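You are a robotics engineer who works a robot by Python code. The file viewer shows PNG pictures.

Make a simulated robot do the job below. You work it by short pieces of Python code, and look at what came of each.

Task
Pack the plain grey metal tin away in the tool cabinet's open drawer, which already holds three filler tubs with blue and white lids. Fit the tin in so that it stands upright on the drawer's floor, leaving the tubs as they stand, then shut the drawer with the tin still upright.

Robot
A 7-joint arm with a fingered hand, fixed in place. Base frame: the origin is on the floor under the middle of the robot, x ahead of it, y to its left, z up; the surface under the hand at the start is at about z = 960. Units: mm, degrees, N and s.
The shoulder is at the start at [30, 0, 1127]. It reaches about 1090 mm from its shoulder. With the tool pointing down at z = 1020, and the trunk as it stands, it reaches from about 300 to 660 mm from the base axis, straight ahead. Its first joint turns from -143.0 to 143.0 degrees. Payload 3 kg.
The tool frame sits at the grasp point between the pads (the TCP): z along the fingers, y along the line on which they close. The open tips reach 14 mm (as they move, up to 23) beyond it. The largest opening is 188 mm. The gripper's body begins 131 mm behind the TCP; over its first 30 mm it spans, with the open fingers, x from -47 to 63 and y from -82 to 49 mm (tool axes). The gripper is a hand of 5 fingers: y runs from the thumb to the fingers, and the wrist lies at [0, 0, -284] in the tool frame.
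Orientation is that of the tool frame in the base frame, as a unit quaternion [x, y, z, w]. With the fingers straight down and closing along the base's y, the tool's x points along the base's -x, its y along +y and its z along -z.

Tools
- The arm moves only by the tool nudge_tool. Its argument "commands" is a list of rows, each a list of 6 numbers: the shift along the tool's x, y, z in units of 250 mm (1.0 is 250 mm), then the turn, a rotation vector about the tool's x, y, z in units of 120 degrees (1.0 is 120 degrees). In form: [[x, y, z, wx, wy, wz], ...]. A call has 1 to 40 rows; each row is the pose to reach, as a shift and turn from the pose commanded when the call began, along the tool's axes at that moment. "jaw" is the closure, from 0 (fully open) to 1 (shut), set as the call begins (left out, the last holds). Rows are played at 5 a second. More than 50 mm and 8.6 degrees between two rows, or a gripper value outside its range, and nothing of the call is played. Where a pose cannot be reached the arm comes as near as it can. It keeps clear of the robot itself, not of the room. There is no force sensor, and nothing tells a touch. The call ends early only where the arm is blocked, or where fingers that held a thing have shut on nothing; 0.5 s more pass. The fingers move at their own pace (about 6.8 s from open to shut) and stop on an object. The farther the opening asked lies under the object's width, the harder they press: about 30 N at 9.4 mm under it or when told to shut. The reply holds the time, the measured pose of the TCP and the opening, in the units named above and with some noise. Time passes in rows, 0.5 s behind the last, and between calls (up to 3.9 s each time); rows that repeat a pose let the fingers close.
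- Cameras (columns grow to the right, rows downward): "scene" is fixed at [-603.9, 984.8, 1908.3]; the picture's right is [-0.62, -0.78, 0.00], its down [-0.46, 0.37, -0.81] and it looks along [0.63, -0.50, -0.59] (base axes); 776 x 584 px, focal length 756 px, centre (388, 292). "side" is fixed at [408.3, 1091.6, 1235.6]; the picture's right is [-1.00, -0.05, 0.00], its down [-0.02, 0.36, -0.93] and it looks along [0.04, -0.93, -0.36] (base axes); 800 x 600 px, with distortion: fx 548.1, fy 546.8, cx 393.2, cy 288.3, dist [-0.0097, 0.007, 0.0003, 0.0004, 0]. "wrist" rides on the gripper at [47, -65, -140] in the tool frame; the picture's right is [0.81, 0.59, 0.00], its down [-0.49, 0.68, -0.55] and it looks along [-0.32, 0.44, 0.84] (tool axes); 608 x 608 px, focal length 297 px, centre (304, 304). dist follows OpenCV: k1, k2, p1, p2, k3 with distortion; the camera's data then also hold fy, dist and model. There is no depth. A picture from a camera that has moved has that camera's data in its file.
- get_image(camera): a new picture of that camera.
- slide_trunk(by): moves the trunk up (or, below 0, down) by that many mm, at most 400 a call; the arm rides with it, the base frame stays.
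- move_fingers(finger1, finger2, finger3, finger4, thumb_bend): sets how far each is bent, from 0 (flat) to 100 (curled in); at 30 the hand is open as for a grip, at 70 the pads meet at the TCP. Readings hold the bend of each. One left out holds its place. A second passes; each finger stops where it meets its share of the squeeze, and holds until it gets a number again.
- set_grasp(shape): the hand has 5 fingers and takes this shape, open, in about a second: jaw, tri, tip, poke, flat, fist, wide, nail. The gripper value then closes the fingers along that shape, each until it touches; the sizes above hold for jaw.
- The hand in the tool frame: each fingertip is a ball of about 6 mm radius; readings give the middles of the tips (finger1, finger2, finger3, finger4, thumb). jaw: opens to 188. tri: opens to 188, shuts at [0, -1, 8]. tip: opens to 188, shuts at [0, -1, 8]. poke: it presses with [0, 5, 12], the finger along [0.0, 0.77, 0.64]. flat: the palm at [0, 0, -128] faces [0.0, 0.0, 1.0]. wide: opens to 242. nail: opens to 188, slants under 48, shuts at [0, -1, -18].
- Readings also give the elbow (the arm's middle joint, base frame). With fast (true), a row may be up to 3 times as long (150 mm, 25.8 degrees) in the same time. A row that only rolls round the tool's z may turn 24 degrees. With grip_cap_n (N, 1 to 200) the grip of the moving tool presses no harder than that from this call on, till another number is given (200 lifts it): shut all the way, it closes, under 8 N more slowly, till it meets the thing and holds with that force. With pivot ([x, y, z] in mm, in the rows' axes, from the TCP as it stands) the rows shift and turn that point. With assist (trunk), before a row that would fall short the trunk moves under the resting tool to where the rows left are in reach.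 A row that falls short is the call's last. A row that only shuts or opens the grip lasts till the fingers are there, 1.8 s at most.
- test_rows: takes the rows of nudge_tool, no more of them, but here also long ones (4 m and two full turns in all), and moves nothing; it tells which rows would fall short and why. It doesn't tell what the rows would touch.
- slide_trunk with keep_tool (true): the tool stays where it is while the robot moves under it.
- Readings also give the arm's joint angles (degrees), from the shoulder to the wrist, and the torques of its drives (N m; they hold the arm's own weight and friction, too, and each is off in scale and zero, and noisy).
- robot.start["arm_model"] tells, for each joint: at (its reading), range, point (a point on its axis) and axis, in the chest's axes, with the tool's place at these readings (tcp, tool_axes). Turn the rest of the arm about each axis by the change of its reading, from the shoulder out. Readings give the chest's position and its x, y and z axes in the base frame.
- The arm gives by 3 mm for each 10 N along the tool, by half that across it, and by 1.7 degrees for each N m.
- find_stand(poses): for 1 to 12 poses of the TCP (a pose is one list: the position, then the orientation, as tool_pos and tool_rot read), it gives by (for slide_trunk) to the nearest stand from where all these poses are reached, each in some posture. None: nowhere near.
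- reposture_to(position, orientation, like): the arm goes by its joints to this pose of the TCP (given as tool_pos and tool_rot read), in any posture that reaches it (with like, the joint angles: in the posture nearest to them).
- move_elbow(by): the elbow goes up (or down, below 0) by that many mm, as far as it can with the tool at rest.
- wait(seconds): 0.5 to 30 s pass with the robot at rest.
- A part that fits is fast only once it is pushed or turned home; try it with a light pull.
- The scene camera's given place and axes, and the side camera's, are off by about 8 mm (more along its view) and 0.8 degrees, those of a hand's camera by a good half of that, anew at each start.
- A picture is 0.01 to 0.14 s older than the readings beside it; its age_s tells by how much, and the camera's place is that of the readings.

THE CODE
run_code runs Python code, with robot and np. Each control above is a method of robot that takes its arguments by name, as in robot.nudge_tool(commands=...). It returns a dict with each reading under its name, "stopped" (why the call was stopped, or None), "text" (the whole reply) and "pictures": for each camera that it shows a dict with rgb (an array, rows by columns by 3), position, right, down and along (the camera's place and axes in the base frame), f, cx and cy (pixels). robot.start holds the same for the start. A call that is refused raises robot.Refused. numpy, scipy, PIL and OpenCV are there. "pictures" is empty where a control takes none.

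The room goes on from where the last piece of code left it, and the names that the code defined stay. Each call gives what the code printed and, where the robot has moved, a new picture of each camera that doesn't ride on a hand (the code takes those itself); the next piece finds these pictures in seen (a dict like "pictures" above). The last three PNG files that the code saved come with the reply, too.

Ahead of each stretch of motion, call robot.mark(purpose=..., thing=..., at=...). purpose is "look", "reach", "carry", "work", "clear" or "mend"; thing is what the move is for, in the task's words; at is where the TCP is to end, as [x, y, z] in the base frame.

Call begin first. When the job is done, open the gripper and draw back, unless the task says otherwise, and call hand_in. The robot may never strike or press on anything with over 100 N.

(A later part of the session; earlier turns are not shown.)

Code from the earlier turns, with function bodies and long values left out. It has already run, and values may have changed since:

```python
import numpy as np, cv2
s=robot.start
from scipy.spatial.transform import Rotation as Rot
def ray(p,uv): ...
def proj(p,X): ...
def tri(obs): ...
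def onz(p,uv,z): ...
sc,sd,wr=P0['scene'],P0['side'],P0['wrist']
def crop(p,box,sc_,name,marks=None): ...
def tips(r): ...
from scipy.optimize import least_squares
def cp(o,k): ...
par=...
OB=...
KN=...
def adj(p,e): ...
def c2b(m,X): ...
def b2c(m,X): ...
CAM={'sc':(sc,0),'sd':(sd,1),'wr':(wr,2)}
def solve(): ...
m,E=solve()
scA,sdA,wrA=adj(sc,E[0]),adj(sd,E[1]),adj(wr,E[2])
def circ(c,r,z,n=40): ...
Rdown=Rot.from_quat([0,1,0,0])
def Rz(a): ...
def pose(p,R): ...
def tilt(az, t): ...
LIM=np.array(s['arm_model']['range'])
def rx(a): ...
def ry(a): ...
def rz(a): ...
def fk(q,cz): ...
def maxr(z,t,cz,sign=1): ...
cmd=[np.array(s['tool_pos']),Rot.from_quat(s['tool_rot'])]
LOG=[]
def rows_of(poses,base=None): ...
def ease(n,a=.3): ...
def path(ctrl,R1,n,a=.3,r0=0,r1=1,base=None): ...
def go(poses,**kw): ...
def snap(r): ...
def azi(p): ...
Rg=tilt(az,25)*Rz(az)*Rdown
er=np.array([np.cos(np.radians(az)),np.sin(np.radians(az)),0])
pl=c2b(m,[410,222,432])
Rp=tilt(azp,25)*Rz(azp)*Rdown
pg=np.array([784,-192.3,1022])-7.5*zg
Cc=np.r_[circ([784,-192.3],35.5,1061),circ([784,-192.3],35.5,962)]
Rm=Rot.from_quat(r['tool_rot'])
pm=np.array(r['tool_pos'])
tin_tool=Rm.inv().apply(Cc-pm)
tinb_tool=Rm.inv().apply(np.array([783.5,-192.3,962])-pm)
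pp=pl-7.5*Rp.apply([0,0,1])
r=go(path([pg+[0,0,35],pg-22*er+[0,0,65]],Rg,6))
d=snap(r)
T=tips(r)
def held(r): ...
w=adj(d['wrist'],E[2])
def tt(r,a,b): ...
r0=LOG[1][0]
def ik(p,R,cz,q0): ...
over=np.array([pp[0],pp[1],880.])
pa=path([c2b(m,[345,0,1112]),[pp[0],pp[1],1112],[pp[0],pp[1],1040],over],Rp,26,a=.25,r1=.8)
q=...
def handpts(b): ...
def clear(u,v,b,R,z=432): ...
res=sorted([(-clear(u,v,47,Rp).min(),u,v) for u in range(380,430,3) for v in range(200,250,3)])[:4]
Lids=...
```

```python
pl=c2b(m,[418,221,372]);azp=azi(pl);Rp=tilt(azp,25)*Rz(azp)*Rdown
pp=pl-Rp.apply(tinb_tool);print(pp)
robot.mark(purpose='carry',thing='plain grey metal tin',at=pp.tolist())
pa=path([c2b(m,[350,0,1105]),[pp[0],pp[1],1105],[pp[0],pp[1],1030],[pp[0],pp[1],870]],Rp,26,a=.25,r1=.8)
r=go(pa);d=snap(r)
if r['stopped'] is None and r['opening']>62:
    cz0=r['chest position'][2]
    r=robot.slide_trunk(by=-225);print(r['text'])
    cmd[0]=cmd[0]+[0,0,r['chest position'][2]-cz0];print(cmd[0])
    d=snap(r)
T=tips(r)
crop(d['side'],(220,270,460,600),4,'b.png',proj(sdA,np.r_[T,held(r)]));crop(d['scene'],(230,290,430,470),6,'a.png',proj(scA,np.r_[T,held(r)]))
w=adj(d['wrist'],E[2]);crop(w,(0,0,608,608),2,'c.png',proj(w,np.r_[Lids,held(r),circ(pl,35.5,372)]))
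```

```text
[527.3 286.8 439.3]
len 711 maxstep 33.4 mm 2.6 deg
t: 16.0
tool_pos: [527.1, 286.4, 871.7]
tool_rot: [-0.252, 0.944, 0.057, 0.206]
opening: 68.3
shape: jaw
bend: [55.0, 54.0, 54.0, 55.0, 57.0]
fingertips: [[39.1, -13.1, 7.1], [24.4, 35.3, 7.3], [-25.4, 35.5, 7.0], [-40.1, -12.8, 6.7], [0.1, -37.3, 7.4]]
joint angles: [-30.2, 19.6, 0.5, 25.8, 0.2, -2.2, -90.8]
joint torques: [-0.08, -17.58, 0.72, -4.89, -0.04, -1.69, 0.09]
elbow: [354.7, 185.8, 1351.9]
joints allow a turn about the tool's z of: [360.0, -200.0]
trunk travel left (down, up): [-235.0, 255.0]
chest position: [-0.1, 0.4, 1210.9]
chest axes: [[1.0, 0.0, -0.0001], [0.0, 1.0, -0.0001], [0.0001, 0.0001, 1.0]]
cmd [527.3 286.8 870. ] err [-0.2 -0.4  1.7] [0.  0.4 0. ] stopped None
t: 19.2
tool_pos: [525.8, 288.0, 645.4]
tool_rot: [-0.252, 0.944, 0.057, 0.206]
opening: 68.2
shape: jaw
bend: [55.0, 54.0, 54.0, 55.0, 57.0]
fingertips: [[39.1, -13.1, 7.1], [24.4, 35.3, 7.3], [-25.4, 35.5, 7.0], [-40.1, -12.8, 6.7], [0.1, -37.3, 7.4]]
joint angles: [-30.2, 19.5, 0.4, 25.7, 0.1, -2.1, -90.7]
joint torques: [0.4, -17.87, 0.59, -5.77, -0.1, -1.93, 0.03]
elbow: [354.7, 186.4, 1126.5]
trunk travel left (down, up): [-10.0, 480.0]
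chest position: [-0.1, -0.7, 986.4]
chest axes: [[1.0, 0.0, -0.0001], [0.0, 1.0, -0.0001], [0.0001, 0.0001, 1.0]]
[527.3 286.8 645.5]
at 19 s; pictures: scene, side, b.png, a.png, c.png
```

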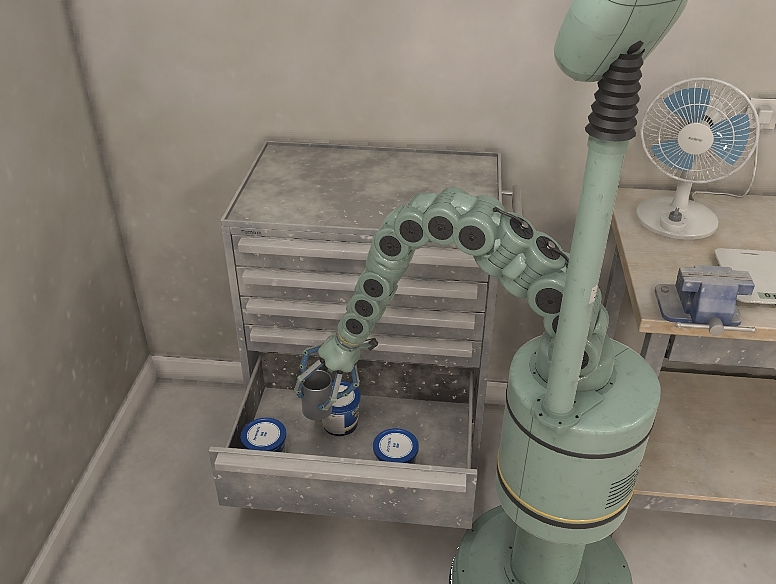

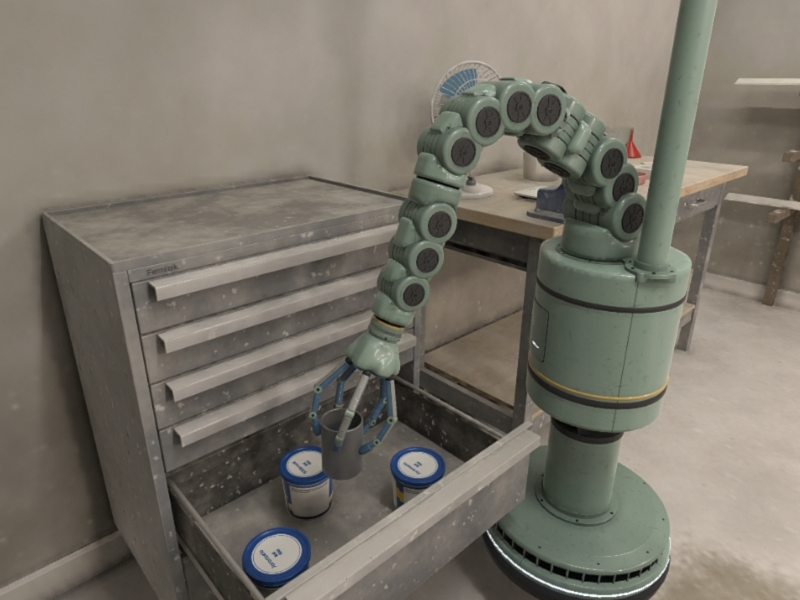

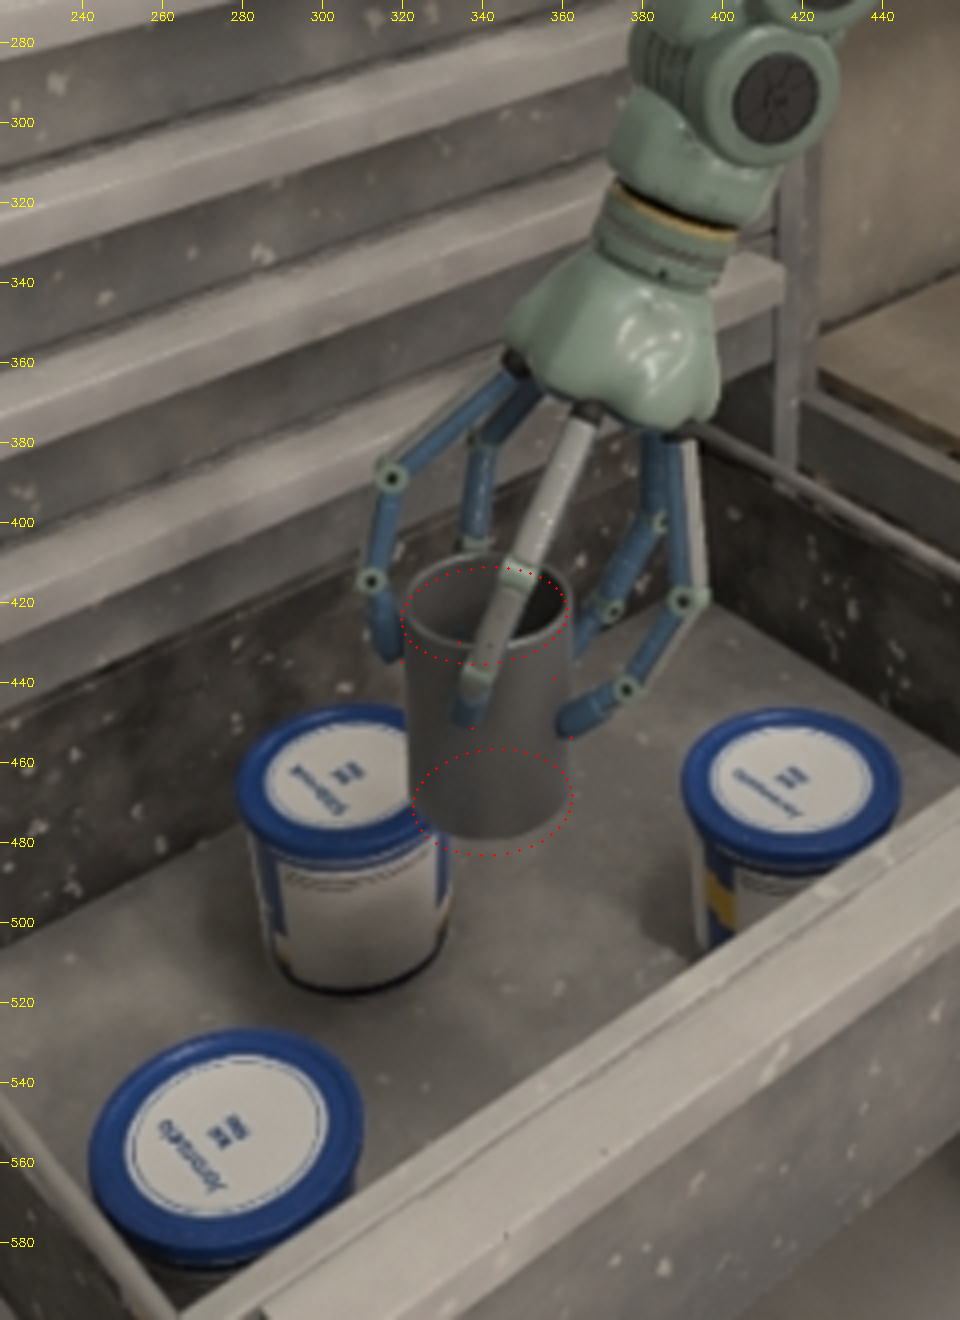

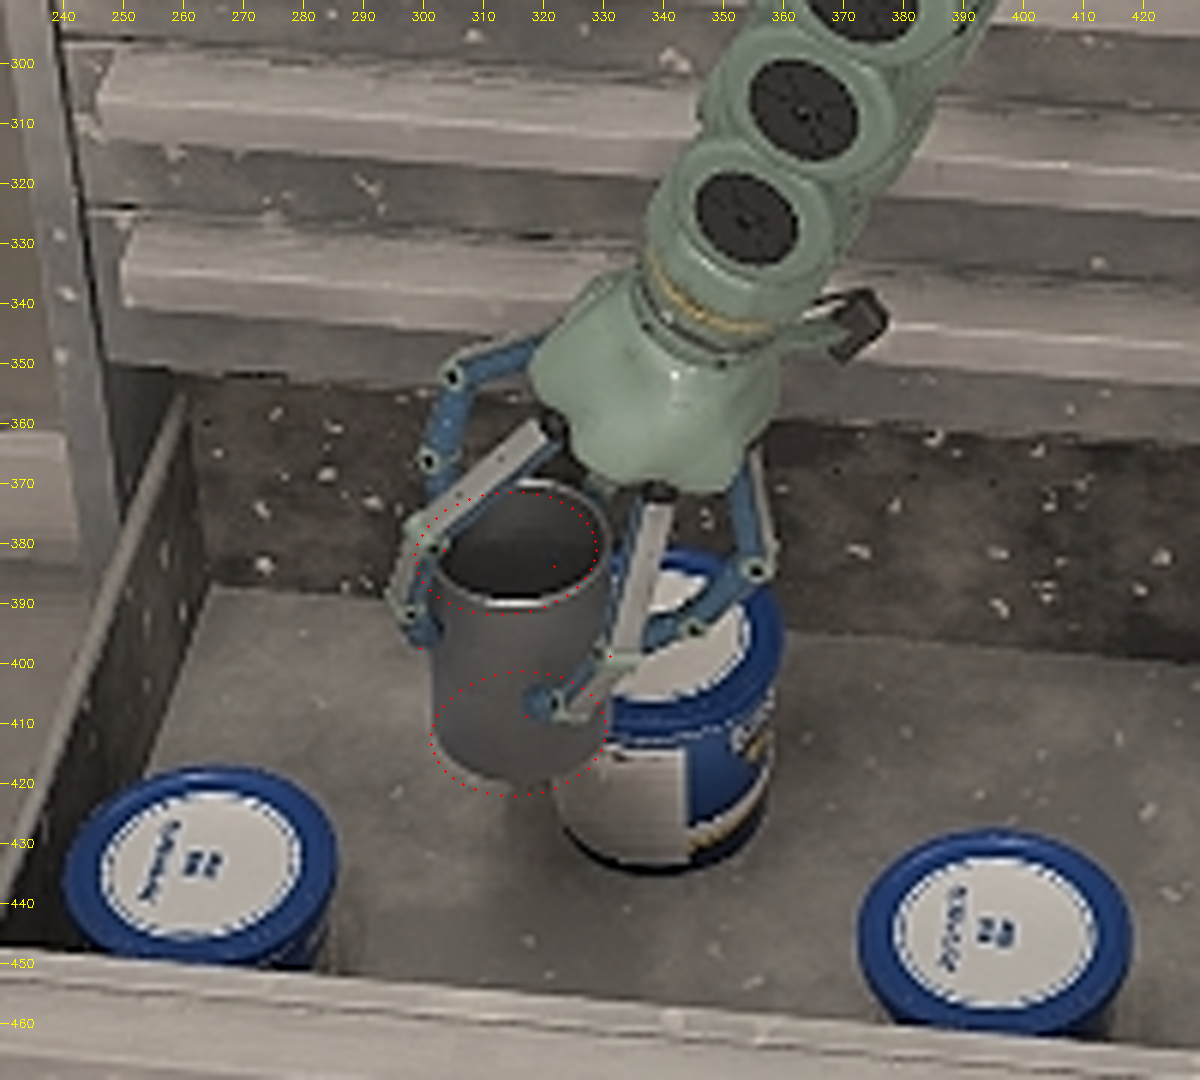

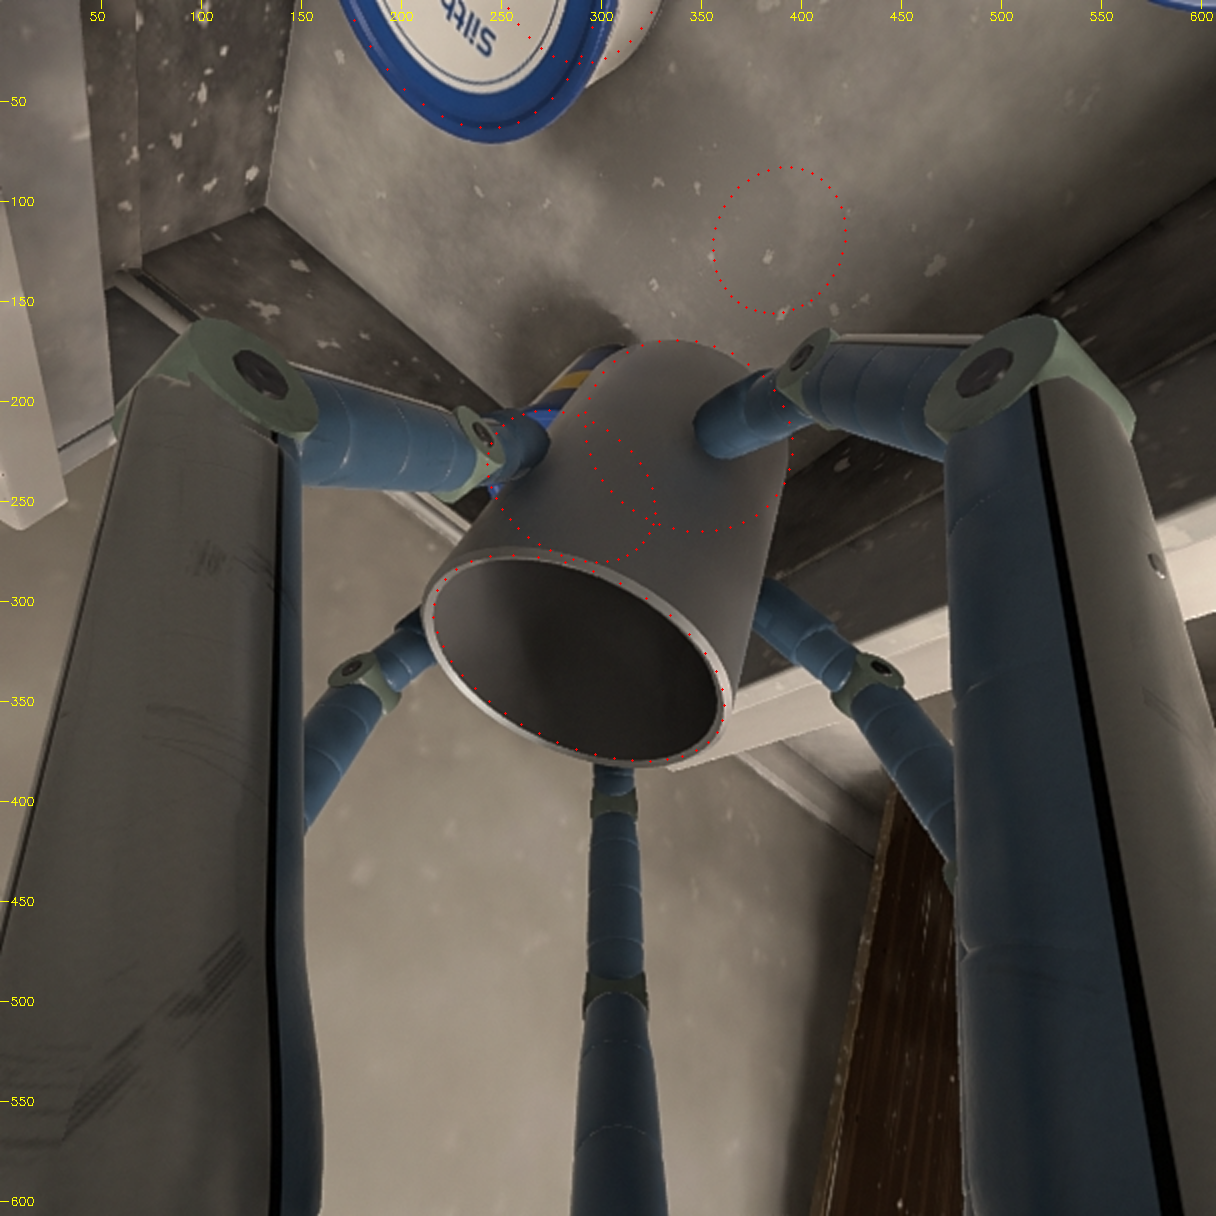

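```python
w3=adj(LOG[3][1]['wrist'],E[2]);w4=adj(LOG[4][1]['wrist'],E[2])
crop(w3,(150,0,608,260),3,'a.png');crop(w4,(100,0,608,260),3,'b.png')
crop(LOG[4][1]['side'],(300,380,400,490),10,'c.png')
```

```text
at 19 s; pictures: a.png, b.png, c.png
```

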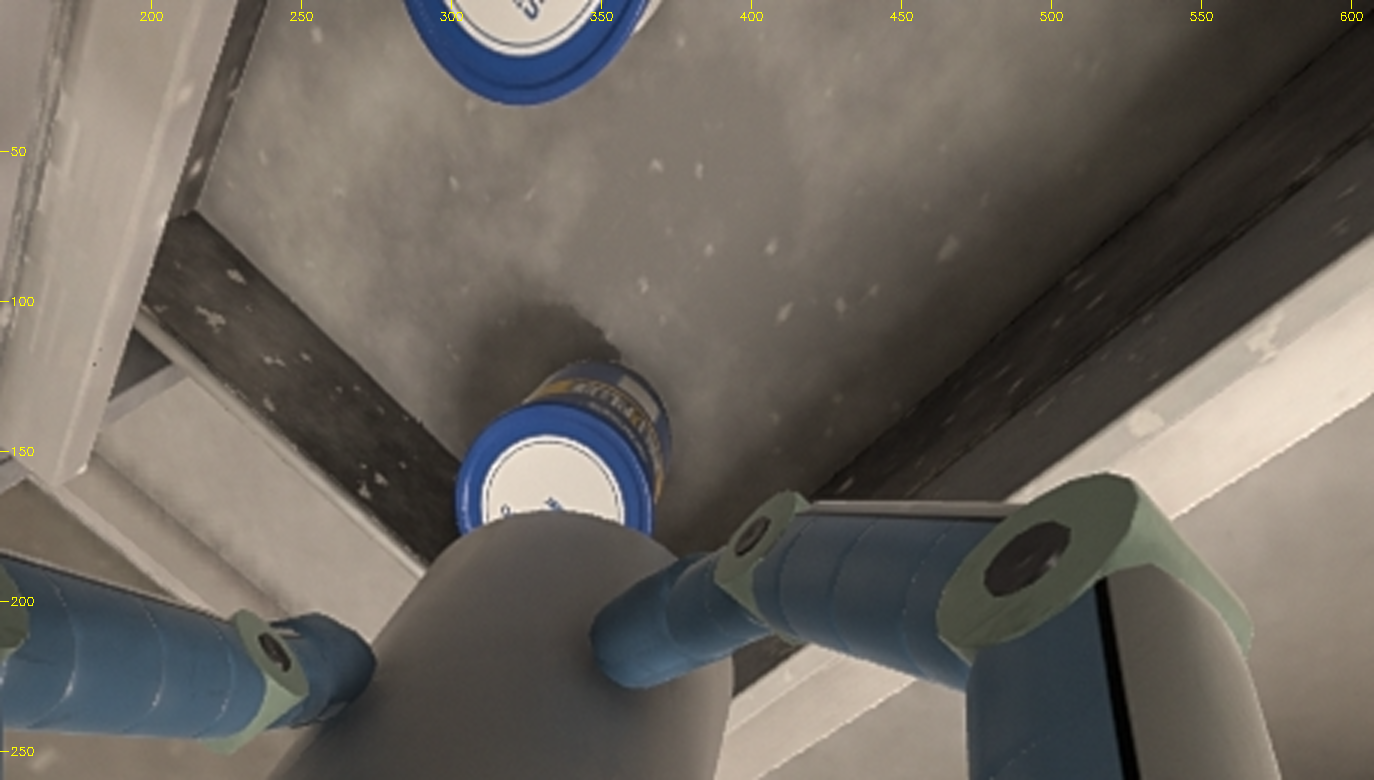

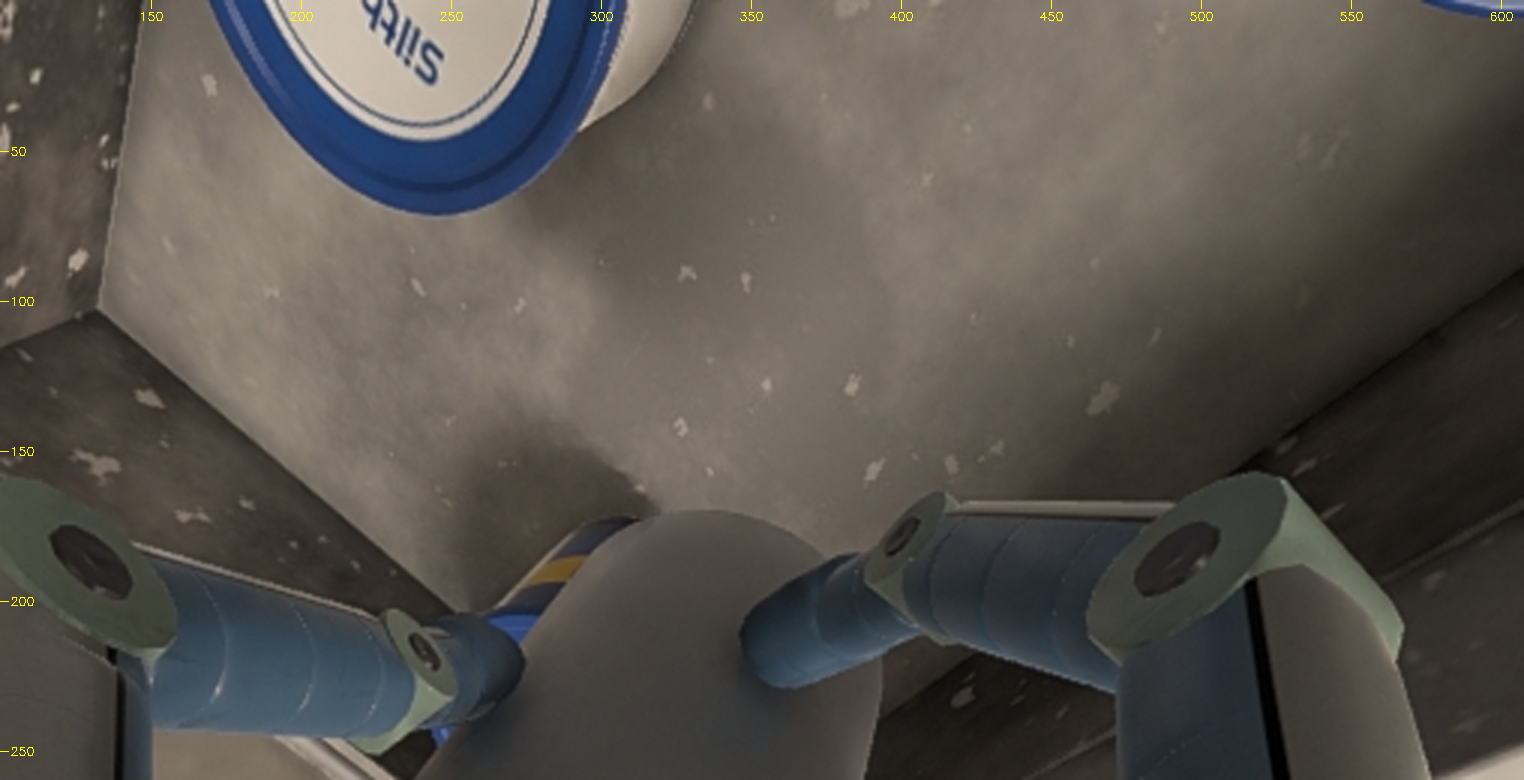

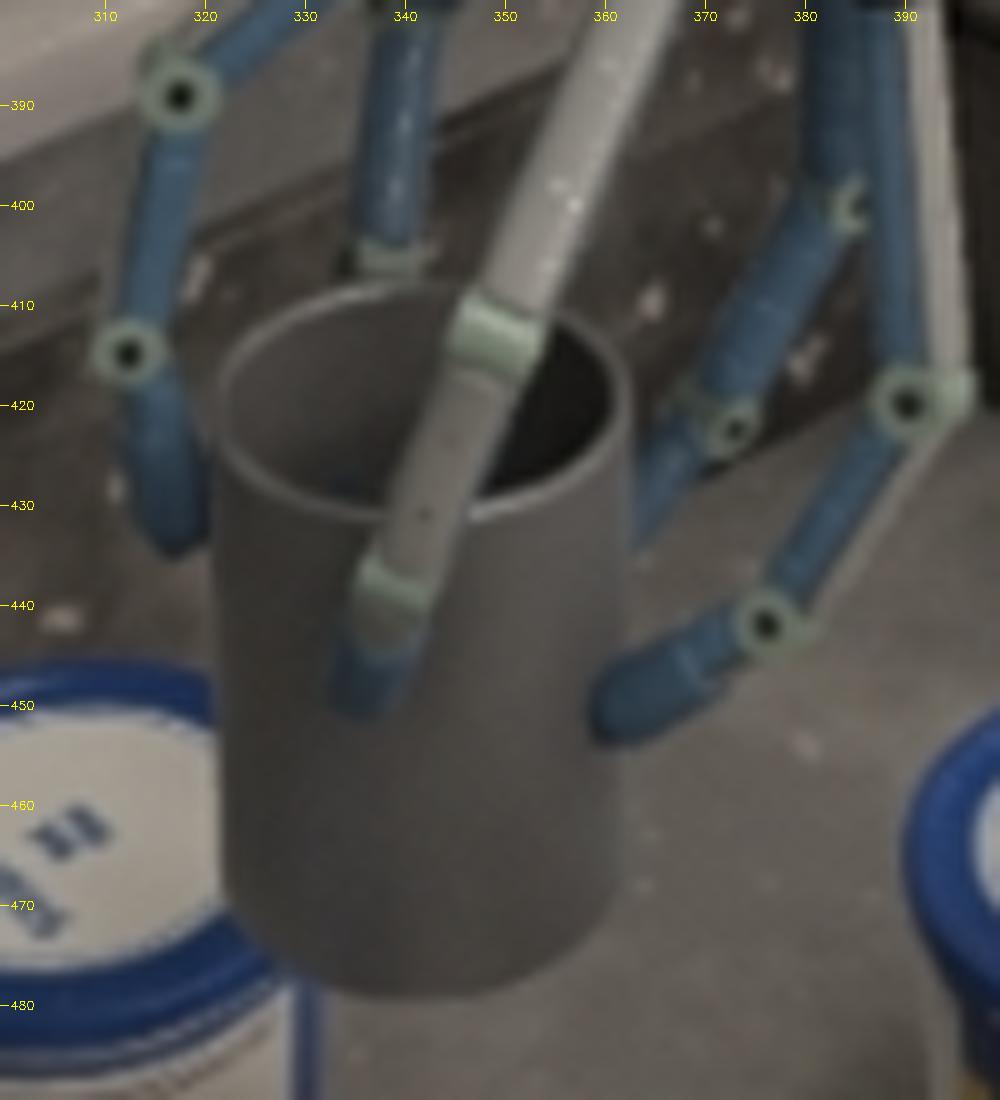

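```python
D3=cp((150,0),3);D4=cp((100,0),3);S4=cp((300,380),10);A4=cp((230,290),6);W2=cp((0,0),2);A5=cp((230,370),7);B5=cp((220,400),5)
CAM.update(w3=(LOG[3][1]['wrist'],2),w4=(LOG[4][1]['wrist'],2),w0=(LOG[0][1]['wrist'],2))
feats=[((656,165),(686,273)),((699,170),(746,282)),((709,249),(767,385)),((771,246),(852,384)),((643,285),(681,426)),((785,312),(874,469)),((841,304),(951,464)),((454,183),(418,286)),((317,35),(209,84)),((949,247),(1103,398))]
for i,(a,b) in enumerate(feats):
    X,e=tri([(w3,D3(*a)),(w4,D4(*b))]);c=b2c(m,X);print(i,c,e,proj(sdA,X),proj(scA,X))
    par[f'a{i}']=c[0];par[f'b{i}']=c[1];OB+=[('w3',D3(*a),f'a{i},b{i},fz'),('w4',D4(*b),f'a{i},b{i},fz')]
OB+=[('w3',D3(196,210),'W-fuR,fv,fz'),('w4',D4(99,308),'W-fuR,fv,fz'),('w0',W2(626,462),'cu,cv,cz')]
OB=[o for o in OB if not(o[0]=='sd' and o[2]=='hR,vf+hv,h1')]
# points that ride on the hand
TP=[[(1,'sc',(382.7,128.3)),(1,'sd',(235.8,138.6)),(4,'sd',S4(180,96)),(4,'sc',A4(433,548))],
[(1,'sc',(382.6,141.9)),(1,'sd',(233.3,158.7)),(4,'sd',S4(128,353)),(4,'sc',A4(411,614))],
[(1,'sc',(427.3,154.5)),(1,'sd',(294.5,156.7)),(4,'sd',S4(908,403)),(4,'sc',A4(757,569))],
[(1,'sd',(284.4,173.6)),(4,'sd',S4(767,624)),(4,'sc',A4(694,630))]]
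def t2b(r,x): return Rot.from_quat(r['tool_rot']).apply(x)+np.array(r['tool_pos'])
def solve():
    keys=list(par);comp=[compile(e,'','eval') for _,_,e in OB];n=len(keys);WV=[k for k in CAM if CAM[k][1]==2]
    def res(x):
        m=dict(zip(keys,x[18:18+n]));E=x[:18].reshape(3,6);tp=x[18+n:18+n+3*len(TP)].reshape(-1,3);we=x[18+n+3*len(TP):].reshape(-1,6)
        C={k:adj(p,E[i]+(we[WV.index(k)] if i==2 else 0)) for k,(p,i) in CAM.items()};r=[]
        for (c,uv,_),e in zip(OB,comp): r+=list((proj(C[c],c2b(m,eval(e,{},m)))[0]-uv)/.5)
        for c,uv,X in KN: r+=list((proj(C[c],X)[0]-uv)/np.array([.8,1.5]))
        for t,ob in zip(tp,TP):
            for i,c,uv in ob: r+=list((proj(C[c],t2b(LOG[i][0],t))[0]-uv)/.6)
        r+=list((E/np.array([[5,5,12,.5,.5,.5],[5,5,12,.5,.5,.5],[3,3,6,.3,.3,.3]])).ravel())
        r+=list((we/np.array([.7,.7,.7,.1,.1,.1])).ravel())
        r+=list((x[18:18+n]-np.array([par[k] for k in keys]))/300)
        return np.array(r)
    o=least_squares(res,np.r_[E.ravel(),[m.get(k,par[k]) for k in keys],np.zeros(3*len(TP)+6*len(WV))])
    sg=np.sqrt(np.diag(np.linalg.inv(o.jac.T@o.jac)))
    m_=dict(zip(keys,o.x[18:]));E_=o.x[:18].reshape(3,6)
    print(' '.join(f'{k}={m_[k]:.1f}±{e:.1f}' for k,e in zip(keys,sg[18:])));print(np.round(E_,2).tolist())
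    r=o.fun[:2*len(OB)].reshape(-1,2)*.5
    print('rms',np.sqrt((r**2).mean()),[(OB[i][0],OB[i][2],r[i]) for i in range(len(OB)) if np.abs(r[i]).max()>1.0])
    print(o.fun[2*len(OB):-n])
    return m_,E_
m1,E1=m,E
m,E=solve()
scA,sdA=adj(sc,E[0]),adj(sd,E[1])
print('place now',b2c(m,pl))
```

```text
0 [441.  151.1 368.9] [1.1, 1.1] [[314.8 541.9]] [[316.5 447.5]]
1 [428.9 170.  367.2] [1.0, 1.0] [[325.4 544.8]] [[319.8 453.6]]
2 [450.1 199.2 361.6] [1.0, 1.0] [[325.6 561.9]] [[309.9 462.8]]
3 [429.3 223.9 355.9] [1.0, 1.0] [[342.1 565.9]] [[316.1 472.2]]
4 [485.  182.9 363.5] [1.2, 1.2] [[305.6 566.1]] [[298.2 456.4]]
5 [444.2 253.5 356.7] [1.1, 1.1] [[345.5 579.7]] [[308.3 480.3]]
6 [422.3 273.3 356.8] [0.8, 0.8] [[361.3 579.6]] [[315.2 487.1]]
7 [517.7  67.6 369.8] [1.3, 1.3] [[259.2 537.7]] [[294.9 422.4]]
8 [515.  -27.7 373.2] [1.3, 1.3] [[237.3 510. ]] [[302.7 397.7]]
9 [372.7 294.  352.7] [0.5, 0.5] [[388.4 572.9]] [[333.  496.4]]
x0=388.0±0.9 y0=-163.0±1.2 th=45.0±0.1 W=680.6±1.2 D=459.9±1.4 H=966.7±1.2 uR=24.2±0.8 uL=657.8±1.2 vo=363.5±1.2 vi=350.2±1.2 zt=550.3±1.6 zb=351.0±2.1 hR=48.4±0.7 hL=632.2±1.1 hv=35.2±0.8 hzt=550.4±1.7 hzb=527.9±1.8 z4=552.9±1.8 h1=900.7±1.3 h2=806.7±1.4 h3=712.1±1.5 h4=617.7±1.6 vf=0.6±1.1 fz=358.6±2.9 fuR=37.1±1.8 fuL=635.0±300.0 fv=-64.5±2.3 t1u=396.3±1.3 t1v=65.1±1.9 t2u=225.3±1.3 t2v=225.3±1.7 t3u=566.4±1.3 t3v=227.6±1.7 tz=471.2±2.0 cu=258.6±0.9 cv=-301.8±1.0 cz=1057.0±1.4 a0=444.2±1.4 b0=148.3±1.4 a1=431.3±1.4 b1=167.7±1.4 a2=451.1±1.4 b2=197.3±1.4 a3=428.7±1.4 b3=221.7±1.4 a4=486.9±1.6 b4=181.0±1.4 a5=443.8±1.5 b5=251.3±1.4 a6=422.0±1.4 b6=271.2±1.4 a7=522.7±1.7 b7=63.0±1.7 a8=521.4±1.6 b8=-35.8±2.1 a9=372.0±1.3 b9=290.8±1.5
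[[-5.4, 4.82, -25.44, -0.15, 0.44, 0.07], [19.63, 6.25, -5.48, 0.28, -0.34, -0.04], [-4.1, -0.58, 7.04, -0.02, 0.1, 0.42]]
rms 0.6135078665842383 [('sc', 'hL,vo+hv,hzt', array([0.4, 1.4])), ('sc', 'hL,vo+hv,hzb', array([1. , 0.8])), ('sc', 't3u,t3v,tz', array([0.2, 1.4])), ('sc', 'uL,vf,z4', array([-0.1,  1. ])), ('sc', 'hL,vf+hv,h4', array([0.6, 1.2])), ('sc', 'W,0,H', array([-0. ,  1.3])), ('sc', '0,0,H', array([-0.8,  1.1])), ('sc', 'W,-D,H', array([-1.4, -0.4])), ('sc', '0,-D,H', array([-1.3, -0.7])), ('sc', 'hL,vf+hv,h1', array([0.8, 1.4])), ('sc', 'hL,vf+hv,h2', array([0.4, 1.1])), ('sc', 'hL,vf+hv,h3', array([0.4, 1.1])), ('sd', 'hR,vo+hv,hzt', array([-0., -1.])), ('sd', 'hL,vf+hv,h4', array([-0.9, -1.5])), ('sd', 'W,0,H', array([-1.5, -0.7])), ('sd', 'W,-D,H', array([ 2.2, -0.7])), ('sd', '0,-D,H', array([1.2, 0. ])), ('sd', 'hL,vf+hv,h1', array([-1. , -1.6])), ('sd', 'hL,vf+hv,h2', array([-1.6, -1.3])), ('sd', 'hL,vf+hv,h3', array([-1.5, -1.3])), ('wr', 'hL,vf+hv,h1+hzt-hzb', array([ 1. , -0.9]))]
[ -0.7  -0.1  -1.5   0.   -1.8  -0.3  -2.5   0.1   1.1   0.   -0.3  -0.4   0.1   0.   -1.9  -0.3  -1.7  -0.2  13.4 -11.   -1.3  -4.6  13.8  25.4  -4.3 -22.7
  11.8  -9.9  -0.3  -4.7  12.   23.2  -3.  -20.4  -7.9   9.2  -2.2   9.3  -6.2 -22.9  -1.8  10.7  -4.2  10.6  -2.5 -18.   -3.8  12.9  -1.1   1.   -2.1  -0.3
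   0.9   0.1   3.9   1.2  -0.5   0.6  -0.7  -0.1  -1.4  -0.2   1.2  -0.1   0.3   1.4  -0.4  -1.4  -0.7   0.9  -0.3   0.3  -0.5   0.   -0.4   0.5  -0.9  -0.2
   1.2  -0.2   0.8  -0.6   1.6   0.4  -0.6   1.5   0.4  -0.9  -0.3  -0.1]
place now [420.5 218.4 372. ]
at 19 s; pictures: none, as the robot has not moved
```

```python
FA={1:-18,2:54,3:126,4:198}
JO=[(1,'sc',3,0,(382.7,128.3)),(1,'sd',3,0,(235.8,138.6)),(1,'sc',3,1,(382.6,141.9)),(1,'sd',3,1,(233.3,158.7)),(1,'sc',1,0,(427.3,154.5)),(1,'sd',1,0,(294.5,156.7)),(1,'sd',1,1,(284.4,173.6)),
(4,'sc',3,0,A4(433,548)),(4,'sc',3,1,A4(411,614)),(4,'sc',1,0,A4(757,569)),(4,'sc',1,1,A4(694,630)),(4,'sc',4,0,A4(452,376)),(4,'sc',4,1,A4(430,461)),
(4,'sd',4,0,S4(180,96)),(4,'sd',4,1,S4(128,353)),(4,'sd',2,0,S4(908,403)),(4,'sd',2,1,S4(767,624)),(4,'sd',1,1,S4(735,428))]
def solve(m,E):
    keys=list(par);comp=[compile(e,'','eval') for _,_,e in OB];n=len(keys);WV=[k for k in CAM if CAM[k][1]==2]
    def res(x):
        m=dict(zip(keys,x[18:18+n]));E=x[:18].reshape(3,6);tp=x[18+n:24+n].reshape(-1,3);we=x[24+n:].reshape(-1,6)
        C={k:adj(p,E[i]+(we[WV.index(k)] if i==2 else 0)) for k,(p,i) in CAM.items()};r=[]
        for (c,uv,_),e in zip(OB,comp): r+=list((proj(C[c],c2b(m,eval(e,{},m)))[0]-uv)/.5)
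        for c,uv,X in KN: r+=list((proj(C[c],X)[0]-uv)/np.array([.8,1.5]))
        for i,c,f,j,uv in JO:
            Xs=[t2b(LOG[i][0],rz(np.radians(FA[f]))@(tp[j]*[1,sg,1])) for sg in(1,-1)]
            X=min(Xs,key=lambda X:np.linalg.norm(X-C[c]['position']));r+=list((proj(C[c],X)[0]-uv)/.7)
        r+=list((E/np.array([[5,5,12,.5,.5,.5],[5,5,12,.5,.5,.5],[3,3,6,.3,.3,.3]])).ravel())
        r+=list((we/np.array([.7,.7,.7,.1,.1,.1])).ravel())
        r+=list((x[18:18+n]-np.array([par[k] for k in keys]))/300)
        return np.array(r)
    o=least_squares(res,np.r_[E.ravel(),[m.get(k,par[k]) for k in keys],72,7,-70,64,6,-23,np.zeros(6*len(WV))])
    sg=np.sqrt(np.diag(np.linalg.inv(o.jac.T@o.jac)))
    m_=dict(zip(keys,o.x[18:]));E_=o.x[:18].reshape(3,6)
    print(' '.join(f'{k}={m_[k]:.1f}±{e:.1f}' for k,e in zip(keys,sg[18:])));print(np.round(E_,2).tolist(),o.x[18+n:24+n])
    r=o.fun[:2*len(OB)].reshape(-1,2)*.5
    print('rms',np.sqrt((r**2).mean()),[(OB[i][0],OB[i][2],r[i]) for i in range(len(OB)) if np.abs(r[i]).max()>1.0])
    print(o.fun[2*len(OB):-n])
    return m_,E_
OB+=[('sc',A5(617,537),'a0,b0,fz'),('sd',B5(478,698),'a0,b0,fz'),('sd',B5(532,707),'a1,b1,fz'),('sc',A5(514,194),'a8,b8,fz')]
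m,E=solve(m1,E1)
scA,sdA=adj(sc,E[0]),adj(sd,E[1])
print('place now',b2c(m,pl))
```

```text
x0=389.5±0.7 y0=-160.8±1.1 th=45.0±0.1 W=676.4±1.1 D=454.1±1.4 H=970.0±1.2 uR=23.4±0.8 uL=653.5±1.2 vo=359.9±1.2 vi=346.8±1.2 zt=553.1±1.6 zb=354.6±2.1 hR=47.7±0.6 hL=629.2±1.1 hv=35.0±0.8 hzt=552.7±1.7 hzb=530.8±1.8 z4=559.3±1.8 h1=904.3±1.3 h2=811.1±1.4 h3=717.3±1.5 h4=623.6±1.6 vf=0.1±1.0 fz=366.3±2.1 fuR=37.7±1.1 fuL=635.0±300.0 fv=-60.2±1.7 t1u=393.6±1.2 t1v=60.5±1.8 t2u=223.3±1.2 t2v=220.7±1.6 t3u=563.8±1.2 t3v=220.5±1.6 tz=474.4±2.0 cu=257.3±0.9 cv=-299.1±1.0 cz=1059.5±1.3 a0=441.1±0.9 b0=150.5±1.1 a1=428.4±1.0 b1=169.5±1.1 a2=447.9±1.1 b2=198.7±1.1 a3=425.8±1.0 b3=222.8±1.2 a4=483.3±1.1 b4=182.6±1.2 a5=440.6±1.1 b5=251.8±1.2 a6=419.2±1.1 b6=271.4±1.2 a7=518.8±1.2 b7=66.3±1.3 a8=517.7±1.2 b8=-31.4±1.6 a9=370.0±1.0 b9=290.7±1.2
[[1.88, 10.98, -14.14, 0.09, 0.19, -0.1], [3.98, -0.45, -0.95, 0.13, 0.31, 0.07], [-1.41, 2.47, 8.6, 0.03, -0.03, 0.23]] [ 72.9   6.4 -68.7  64.5   5.6 -21. ]
rms 0.25429438054509546 []
[ 0.8 -0.4  0.4 -0.2 -0.1 -0.6 -0.2 -0.1  0.7  0.2  0.1 -0.1 -0.3  0.2 -1.   0.1 -1.5  0.1  0.2 -0.4 -0.1 -0.1  0.4 -0.7 -0.1 -0.   0.1 -0.3 -0.5 -0.2 -0.2
 -0.1  0.1  0.3  0.2 -0.2 -0.1  0.4  0.   0.  -0.1  0.1 -0.3 -0.   0.3  0.1  0.4  0.2  0.7  0.3  0.5  0.3  0.2  0.4  0.4  2.2 -1.2  0.2  0.4 -0.2  0.8 -0.1
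 -0.1  0.3  0.6  0.1 -0.5  0.8  1.4  0.1 -0.1  0.8 -0.4 -1.1 -0.2  0.8 -0.4  0.3 -0.3 -0.3 -0.2  0.6 -0.5 -0.1  0.7  0.3  0.3 -0.6  0.9  0.  -0.1  1.3  0.3
 -0.7 -0.1  0. ]
place now [417.9 217.7 372. ]
at 19 s; pictures: none, as the robot has not moved
```

```python
r1=LOG[1][0];tin=c2b(m,[m['cu'],m['cv'],m['cz']]);print(tin)
R1=Rot.from_quat(r1['tool_rot'])
tin_tool=R1.inv().apply(np.r_[circ(tin,35.8,tin[2]),circ(tin,35.8,960.5)]-r1['tool_pos']);tinb_tool=R1.inv().apply(np.array([tin[0],tin[1],960.5])-r1['tool_pos'])
crop(LOG[4][1]['side'],(305,395,380,490),10,'a.png',proj(sdA,held(LOG[4][0])));crop(LOG[4][1]['scene'],(285,360,345,430),12,'b.png',proj(scA,held(LOG[4][0])))
u=proj(sdA,held(LOG[3][0])).mean(0).astype(int);crop(LOG[3][1]['side'],(u[0]-45,u[1]-55,u[0]+45,u[1]+55),9,'c.png',proj(sdA,held(LOG[3][0])))
```

```text
[ 783.  -190.5 1059.5]
at 19 s; pictures: a.png, b.png, c.png
```

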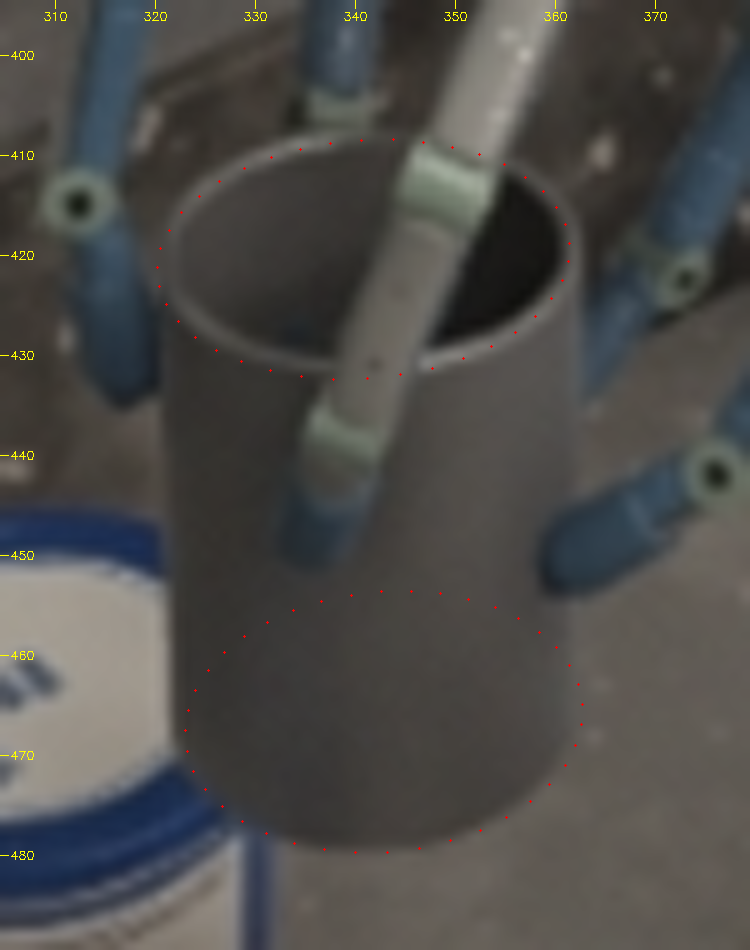

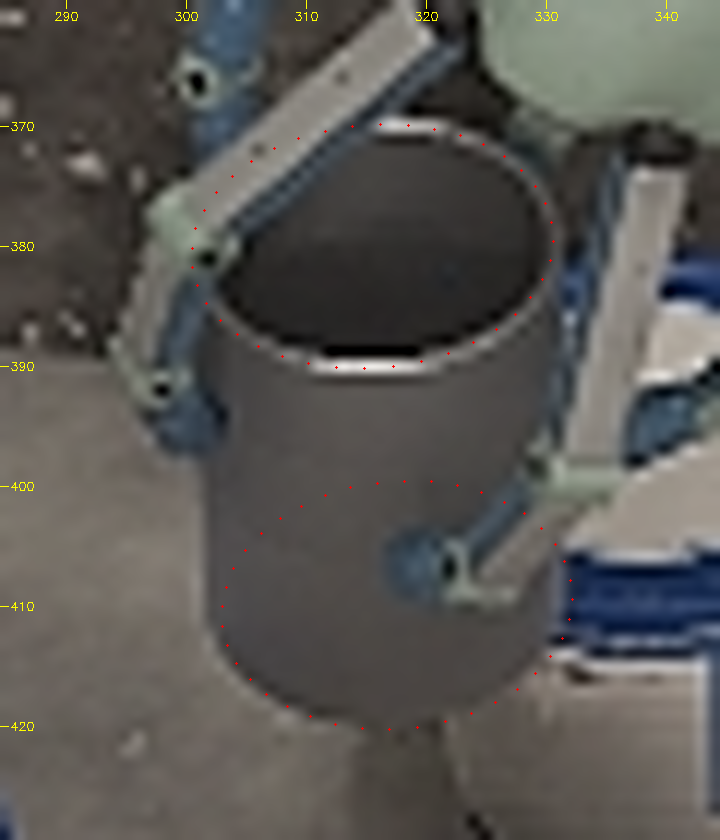

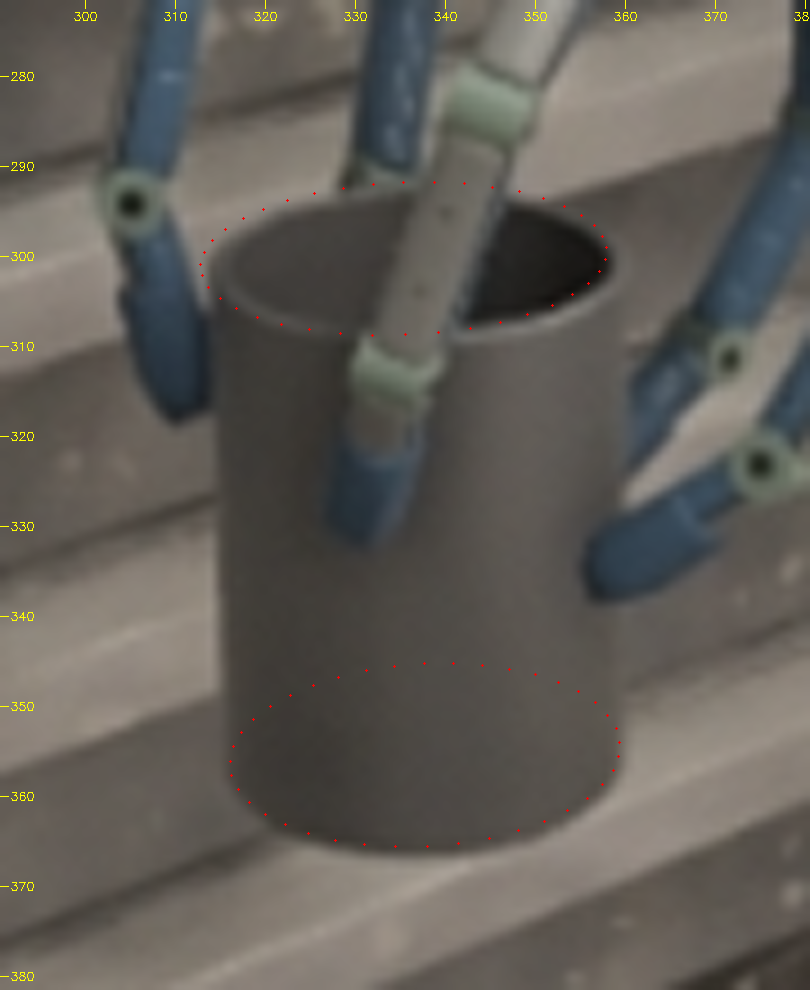

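```python
pl=c2b(m,[419,222,366.5])
pp=pl-Rp.apply(tinb_tool);Rp2=tilt(azp,23)*Rz(azp)*Rdown;print(pp,clear(419,222,47,Rp2,428))
pa=path([pp+[0,0,8]],Rp2,13,a=.35,r1=.6)[:-1]+[(pp+[0,0,z],Rp2) for z in(5,2,0)]
t=robot.test_rows(commands=rows_of(pa));print(t['text'])
if t['text'].startswith('every'):
    robot.mark(purpose='carry',thing='plain grey metal tin',at=pp.tolist())
    r=go(pa);d=snap(r);T=tips(r)
    crop(d['side'],(240,420,460,600),5,'b.png',proj(sdA,np.r_[T,held(r)]));crop(d['scene'],(230,360,430,480),6,'a.png',proj(scA,np.r_[T,held(r)]))
    FP=c2b(m,[[m[f'a{i}'],m[f'b{i}'],m['fz']] for i in range(10)])
    w=adj(d['wrist'],E[2]);crop(w,(0,0,608,608),2,'c.png',proj(w,np.r_[FP,held(r)]));print(proj(w,FP))
```

```text
[526.6 289.7 435.3] [29.1 29.9 40.2 28. ]
len 202 maxstep 20.9 mm 0.3 deg
every row is in reach
fingertips at the last pose, as now bent (base frame): [[503.0, 261.0, 413.0], [491.0, 310.0, 419.0], [531.0, 333.0, 438.0], [566.0, 298.0, 444.0], [547.0, 259.0, 429.0]]
t: 22.7
tool_pos: [527.1, 289.3, 435.6]
tool_rot: [-0.254, 0.946, 0.051, 0.194]
opening: 68.2
shape: jaw
bend: [55.0, 54.0, 54.0, 55.0, 57.0]
fingertips: [[39.1, -13.1, 7.1], [24.4, 35.3, 7.3], [-25.4, 35.5, 7.0], [-40.1, -12.8, 6.7], [0.1, -37.3, 7.4]]
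joint angles: [-29.3, 32.2, -0.9, 17.5, 4.3, -3.3, -93.5]
joint torques: [1.08, -17.06, 0.95, -3.89, -0.19, -1.6, 0.04]
elbow: [375.2, 201.9, 923.8]
joints allow a turn about the tool's z of: [360.0, -190.0]
trunk travel left (down, up): [-10.0, 480.0]
chest position: [-0.1, -0.7, 986.4]
chest axes: [[1.0, 0.0, -0.0001], [0.0, 1.0, -0.0001], [0.0001, 0.0001, 1.0]]
cmd [526.6 289.7 435.3] err [ 0.5 -0.4  0.3] [-0.  -0.2  0.1] stopped None
[[235.2 167.8]
 [267.2 174.3]
 [286.5 222.6]
 [330.4 226.5]
 [247.2 236.1]
 [346.6 264. ]
 [386.4 266. ]
 [105.4 164. ]
 [-28.3  60.4]
 [469.5 245.6]]
at 23 s; pictures: scene, side, b.png, a.png, c.png
```

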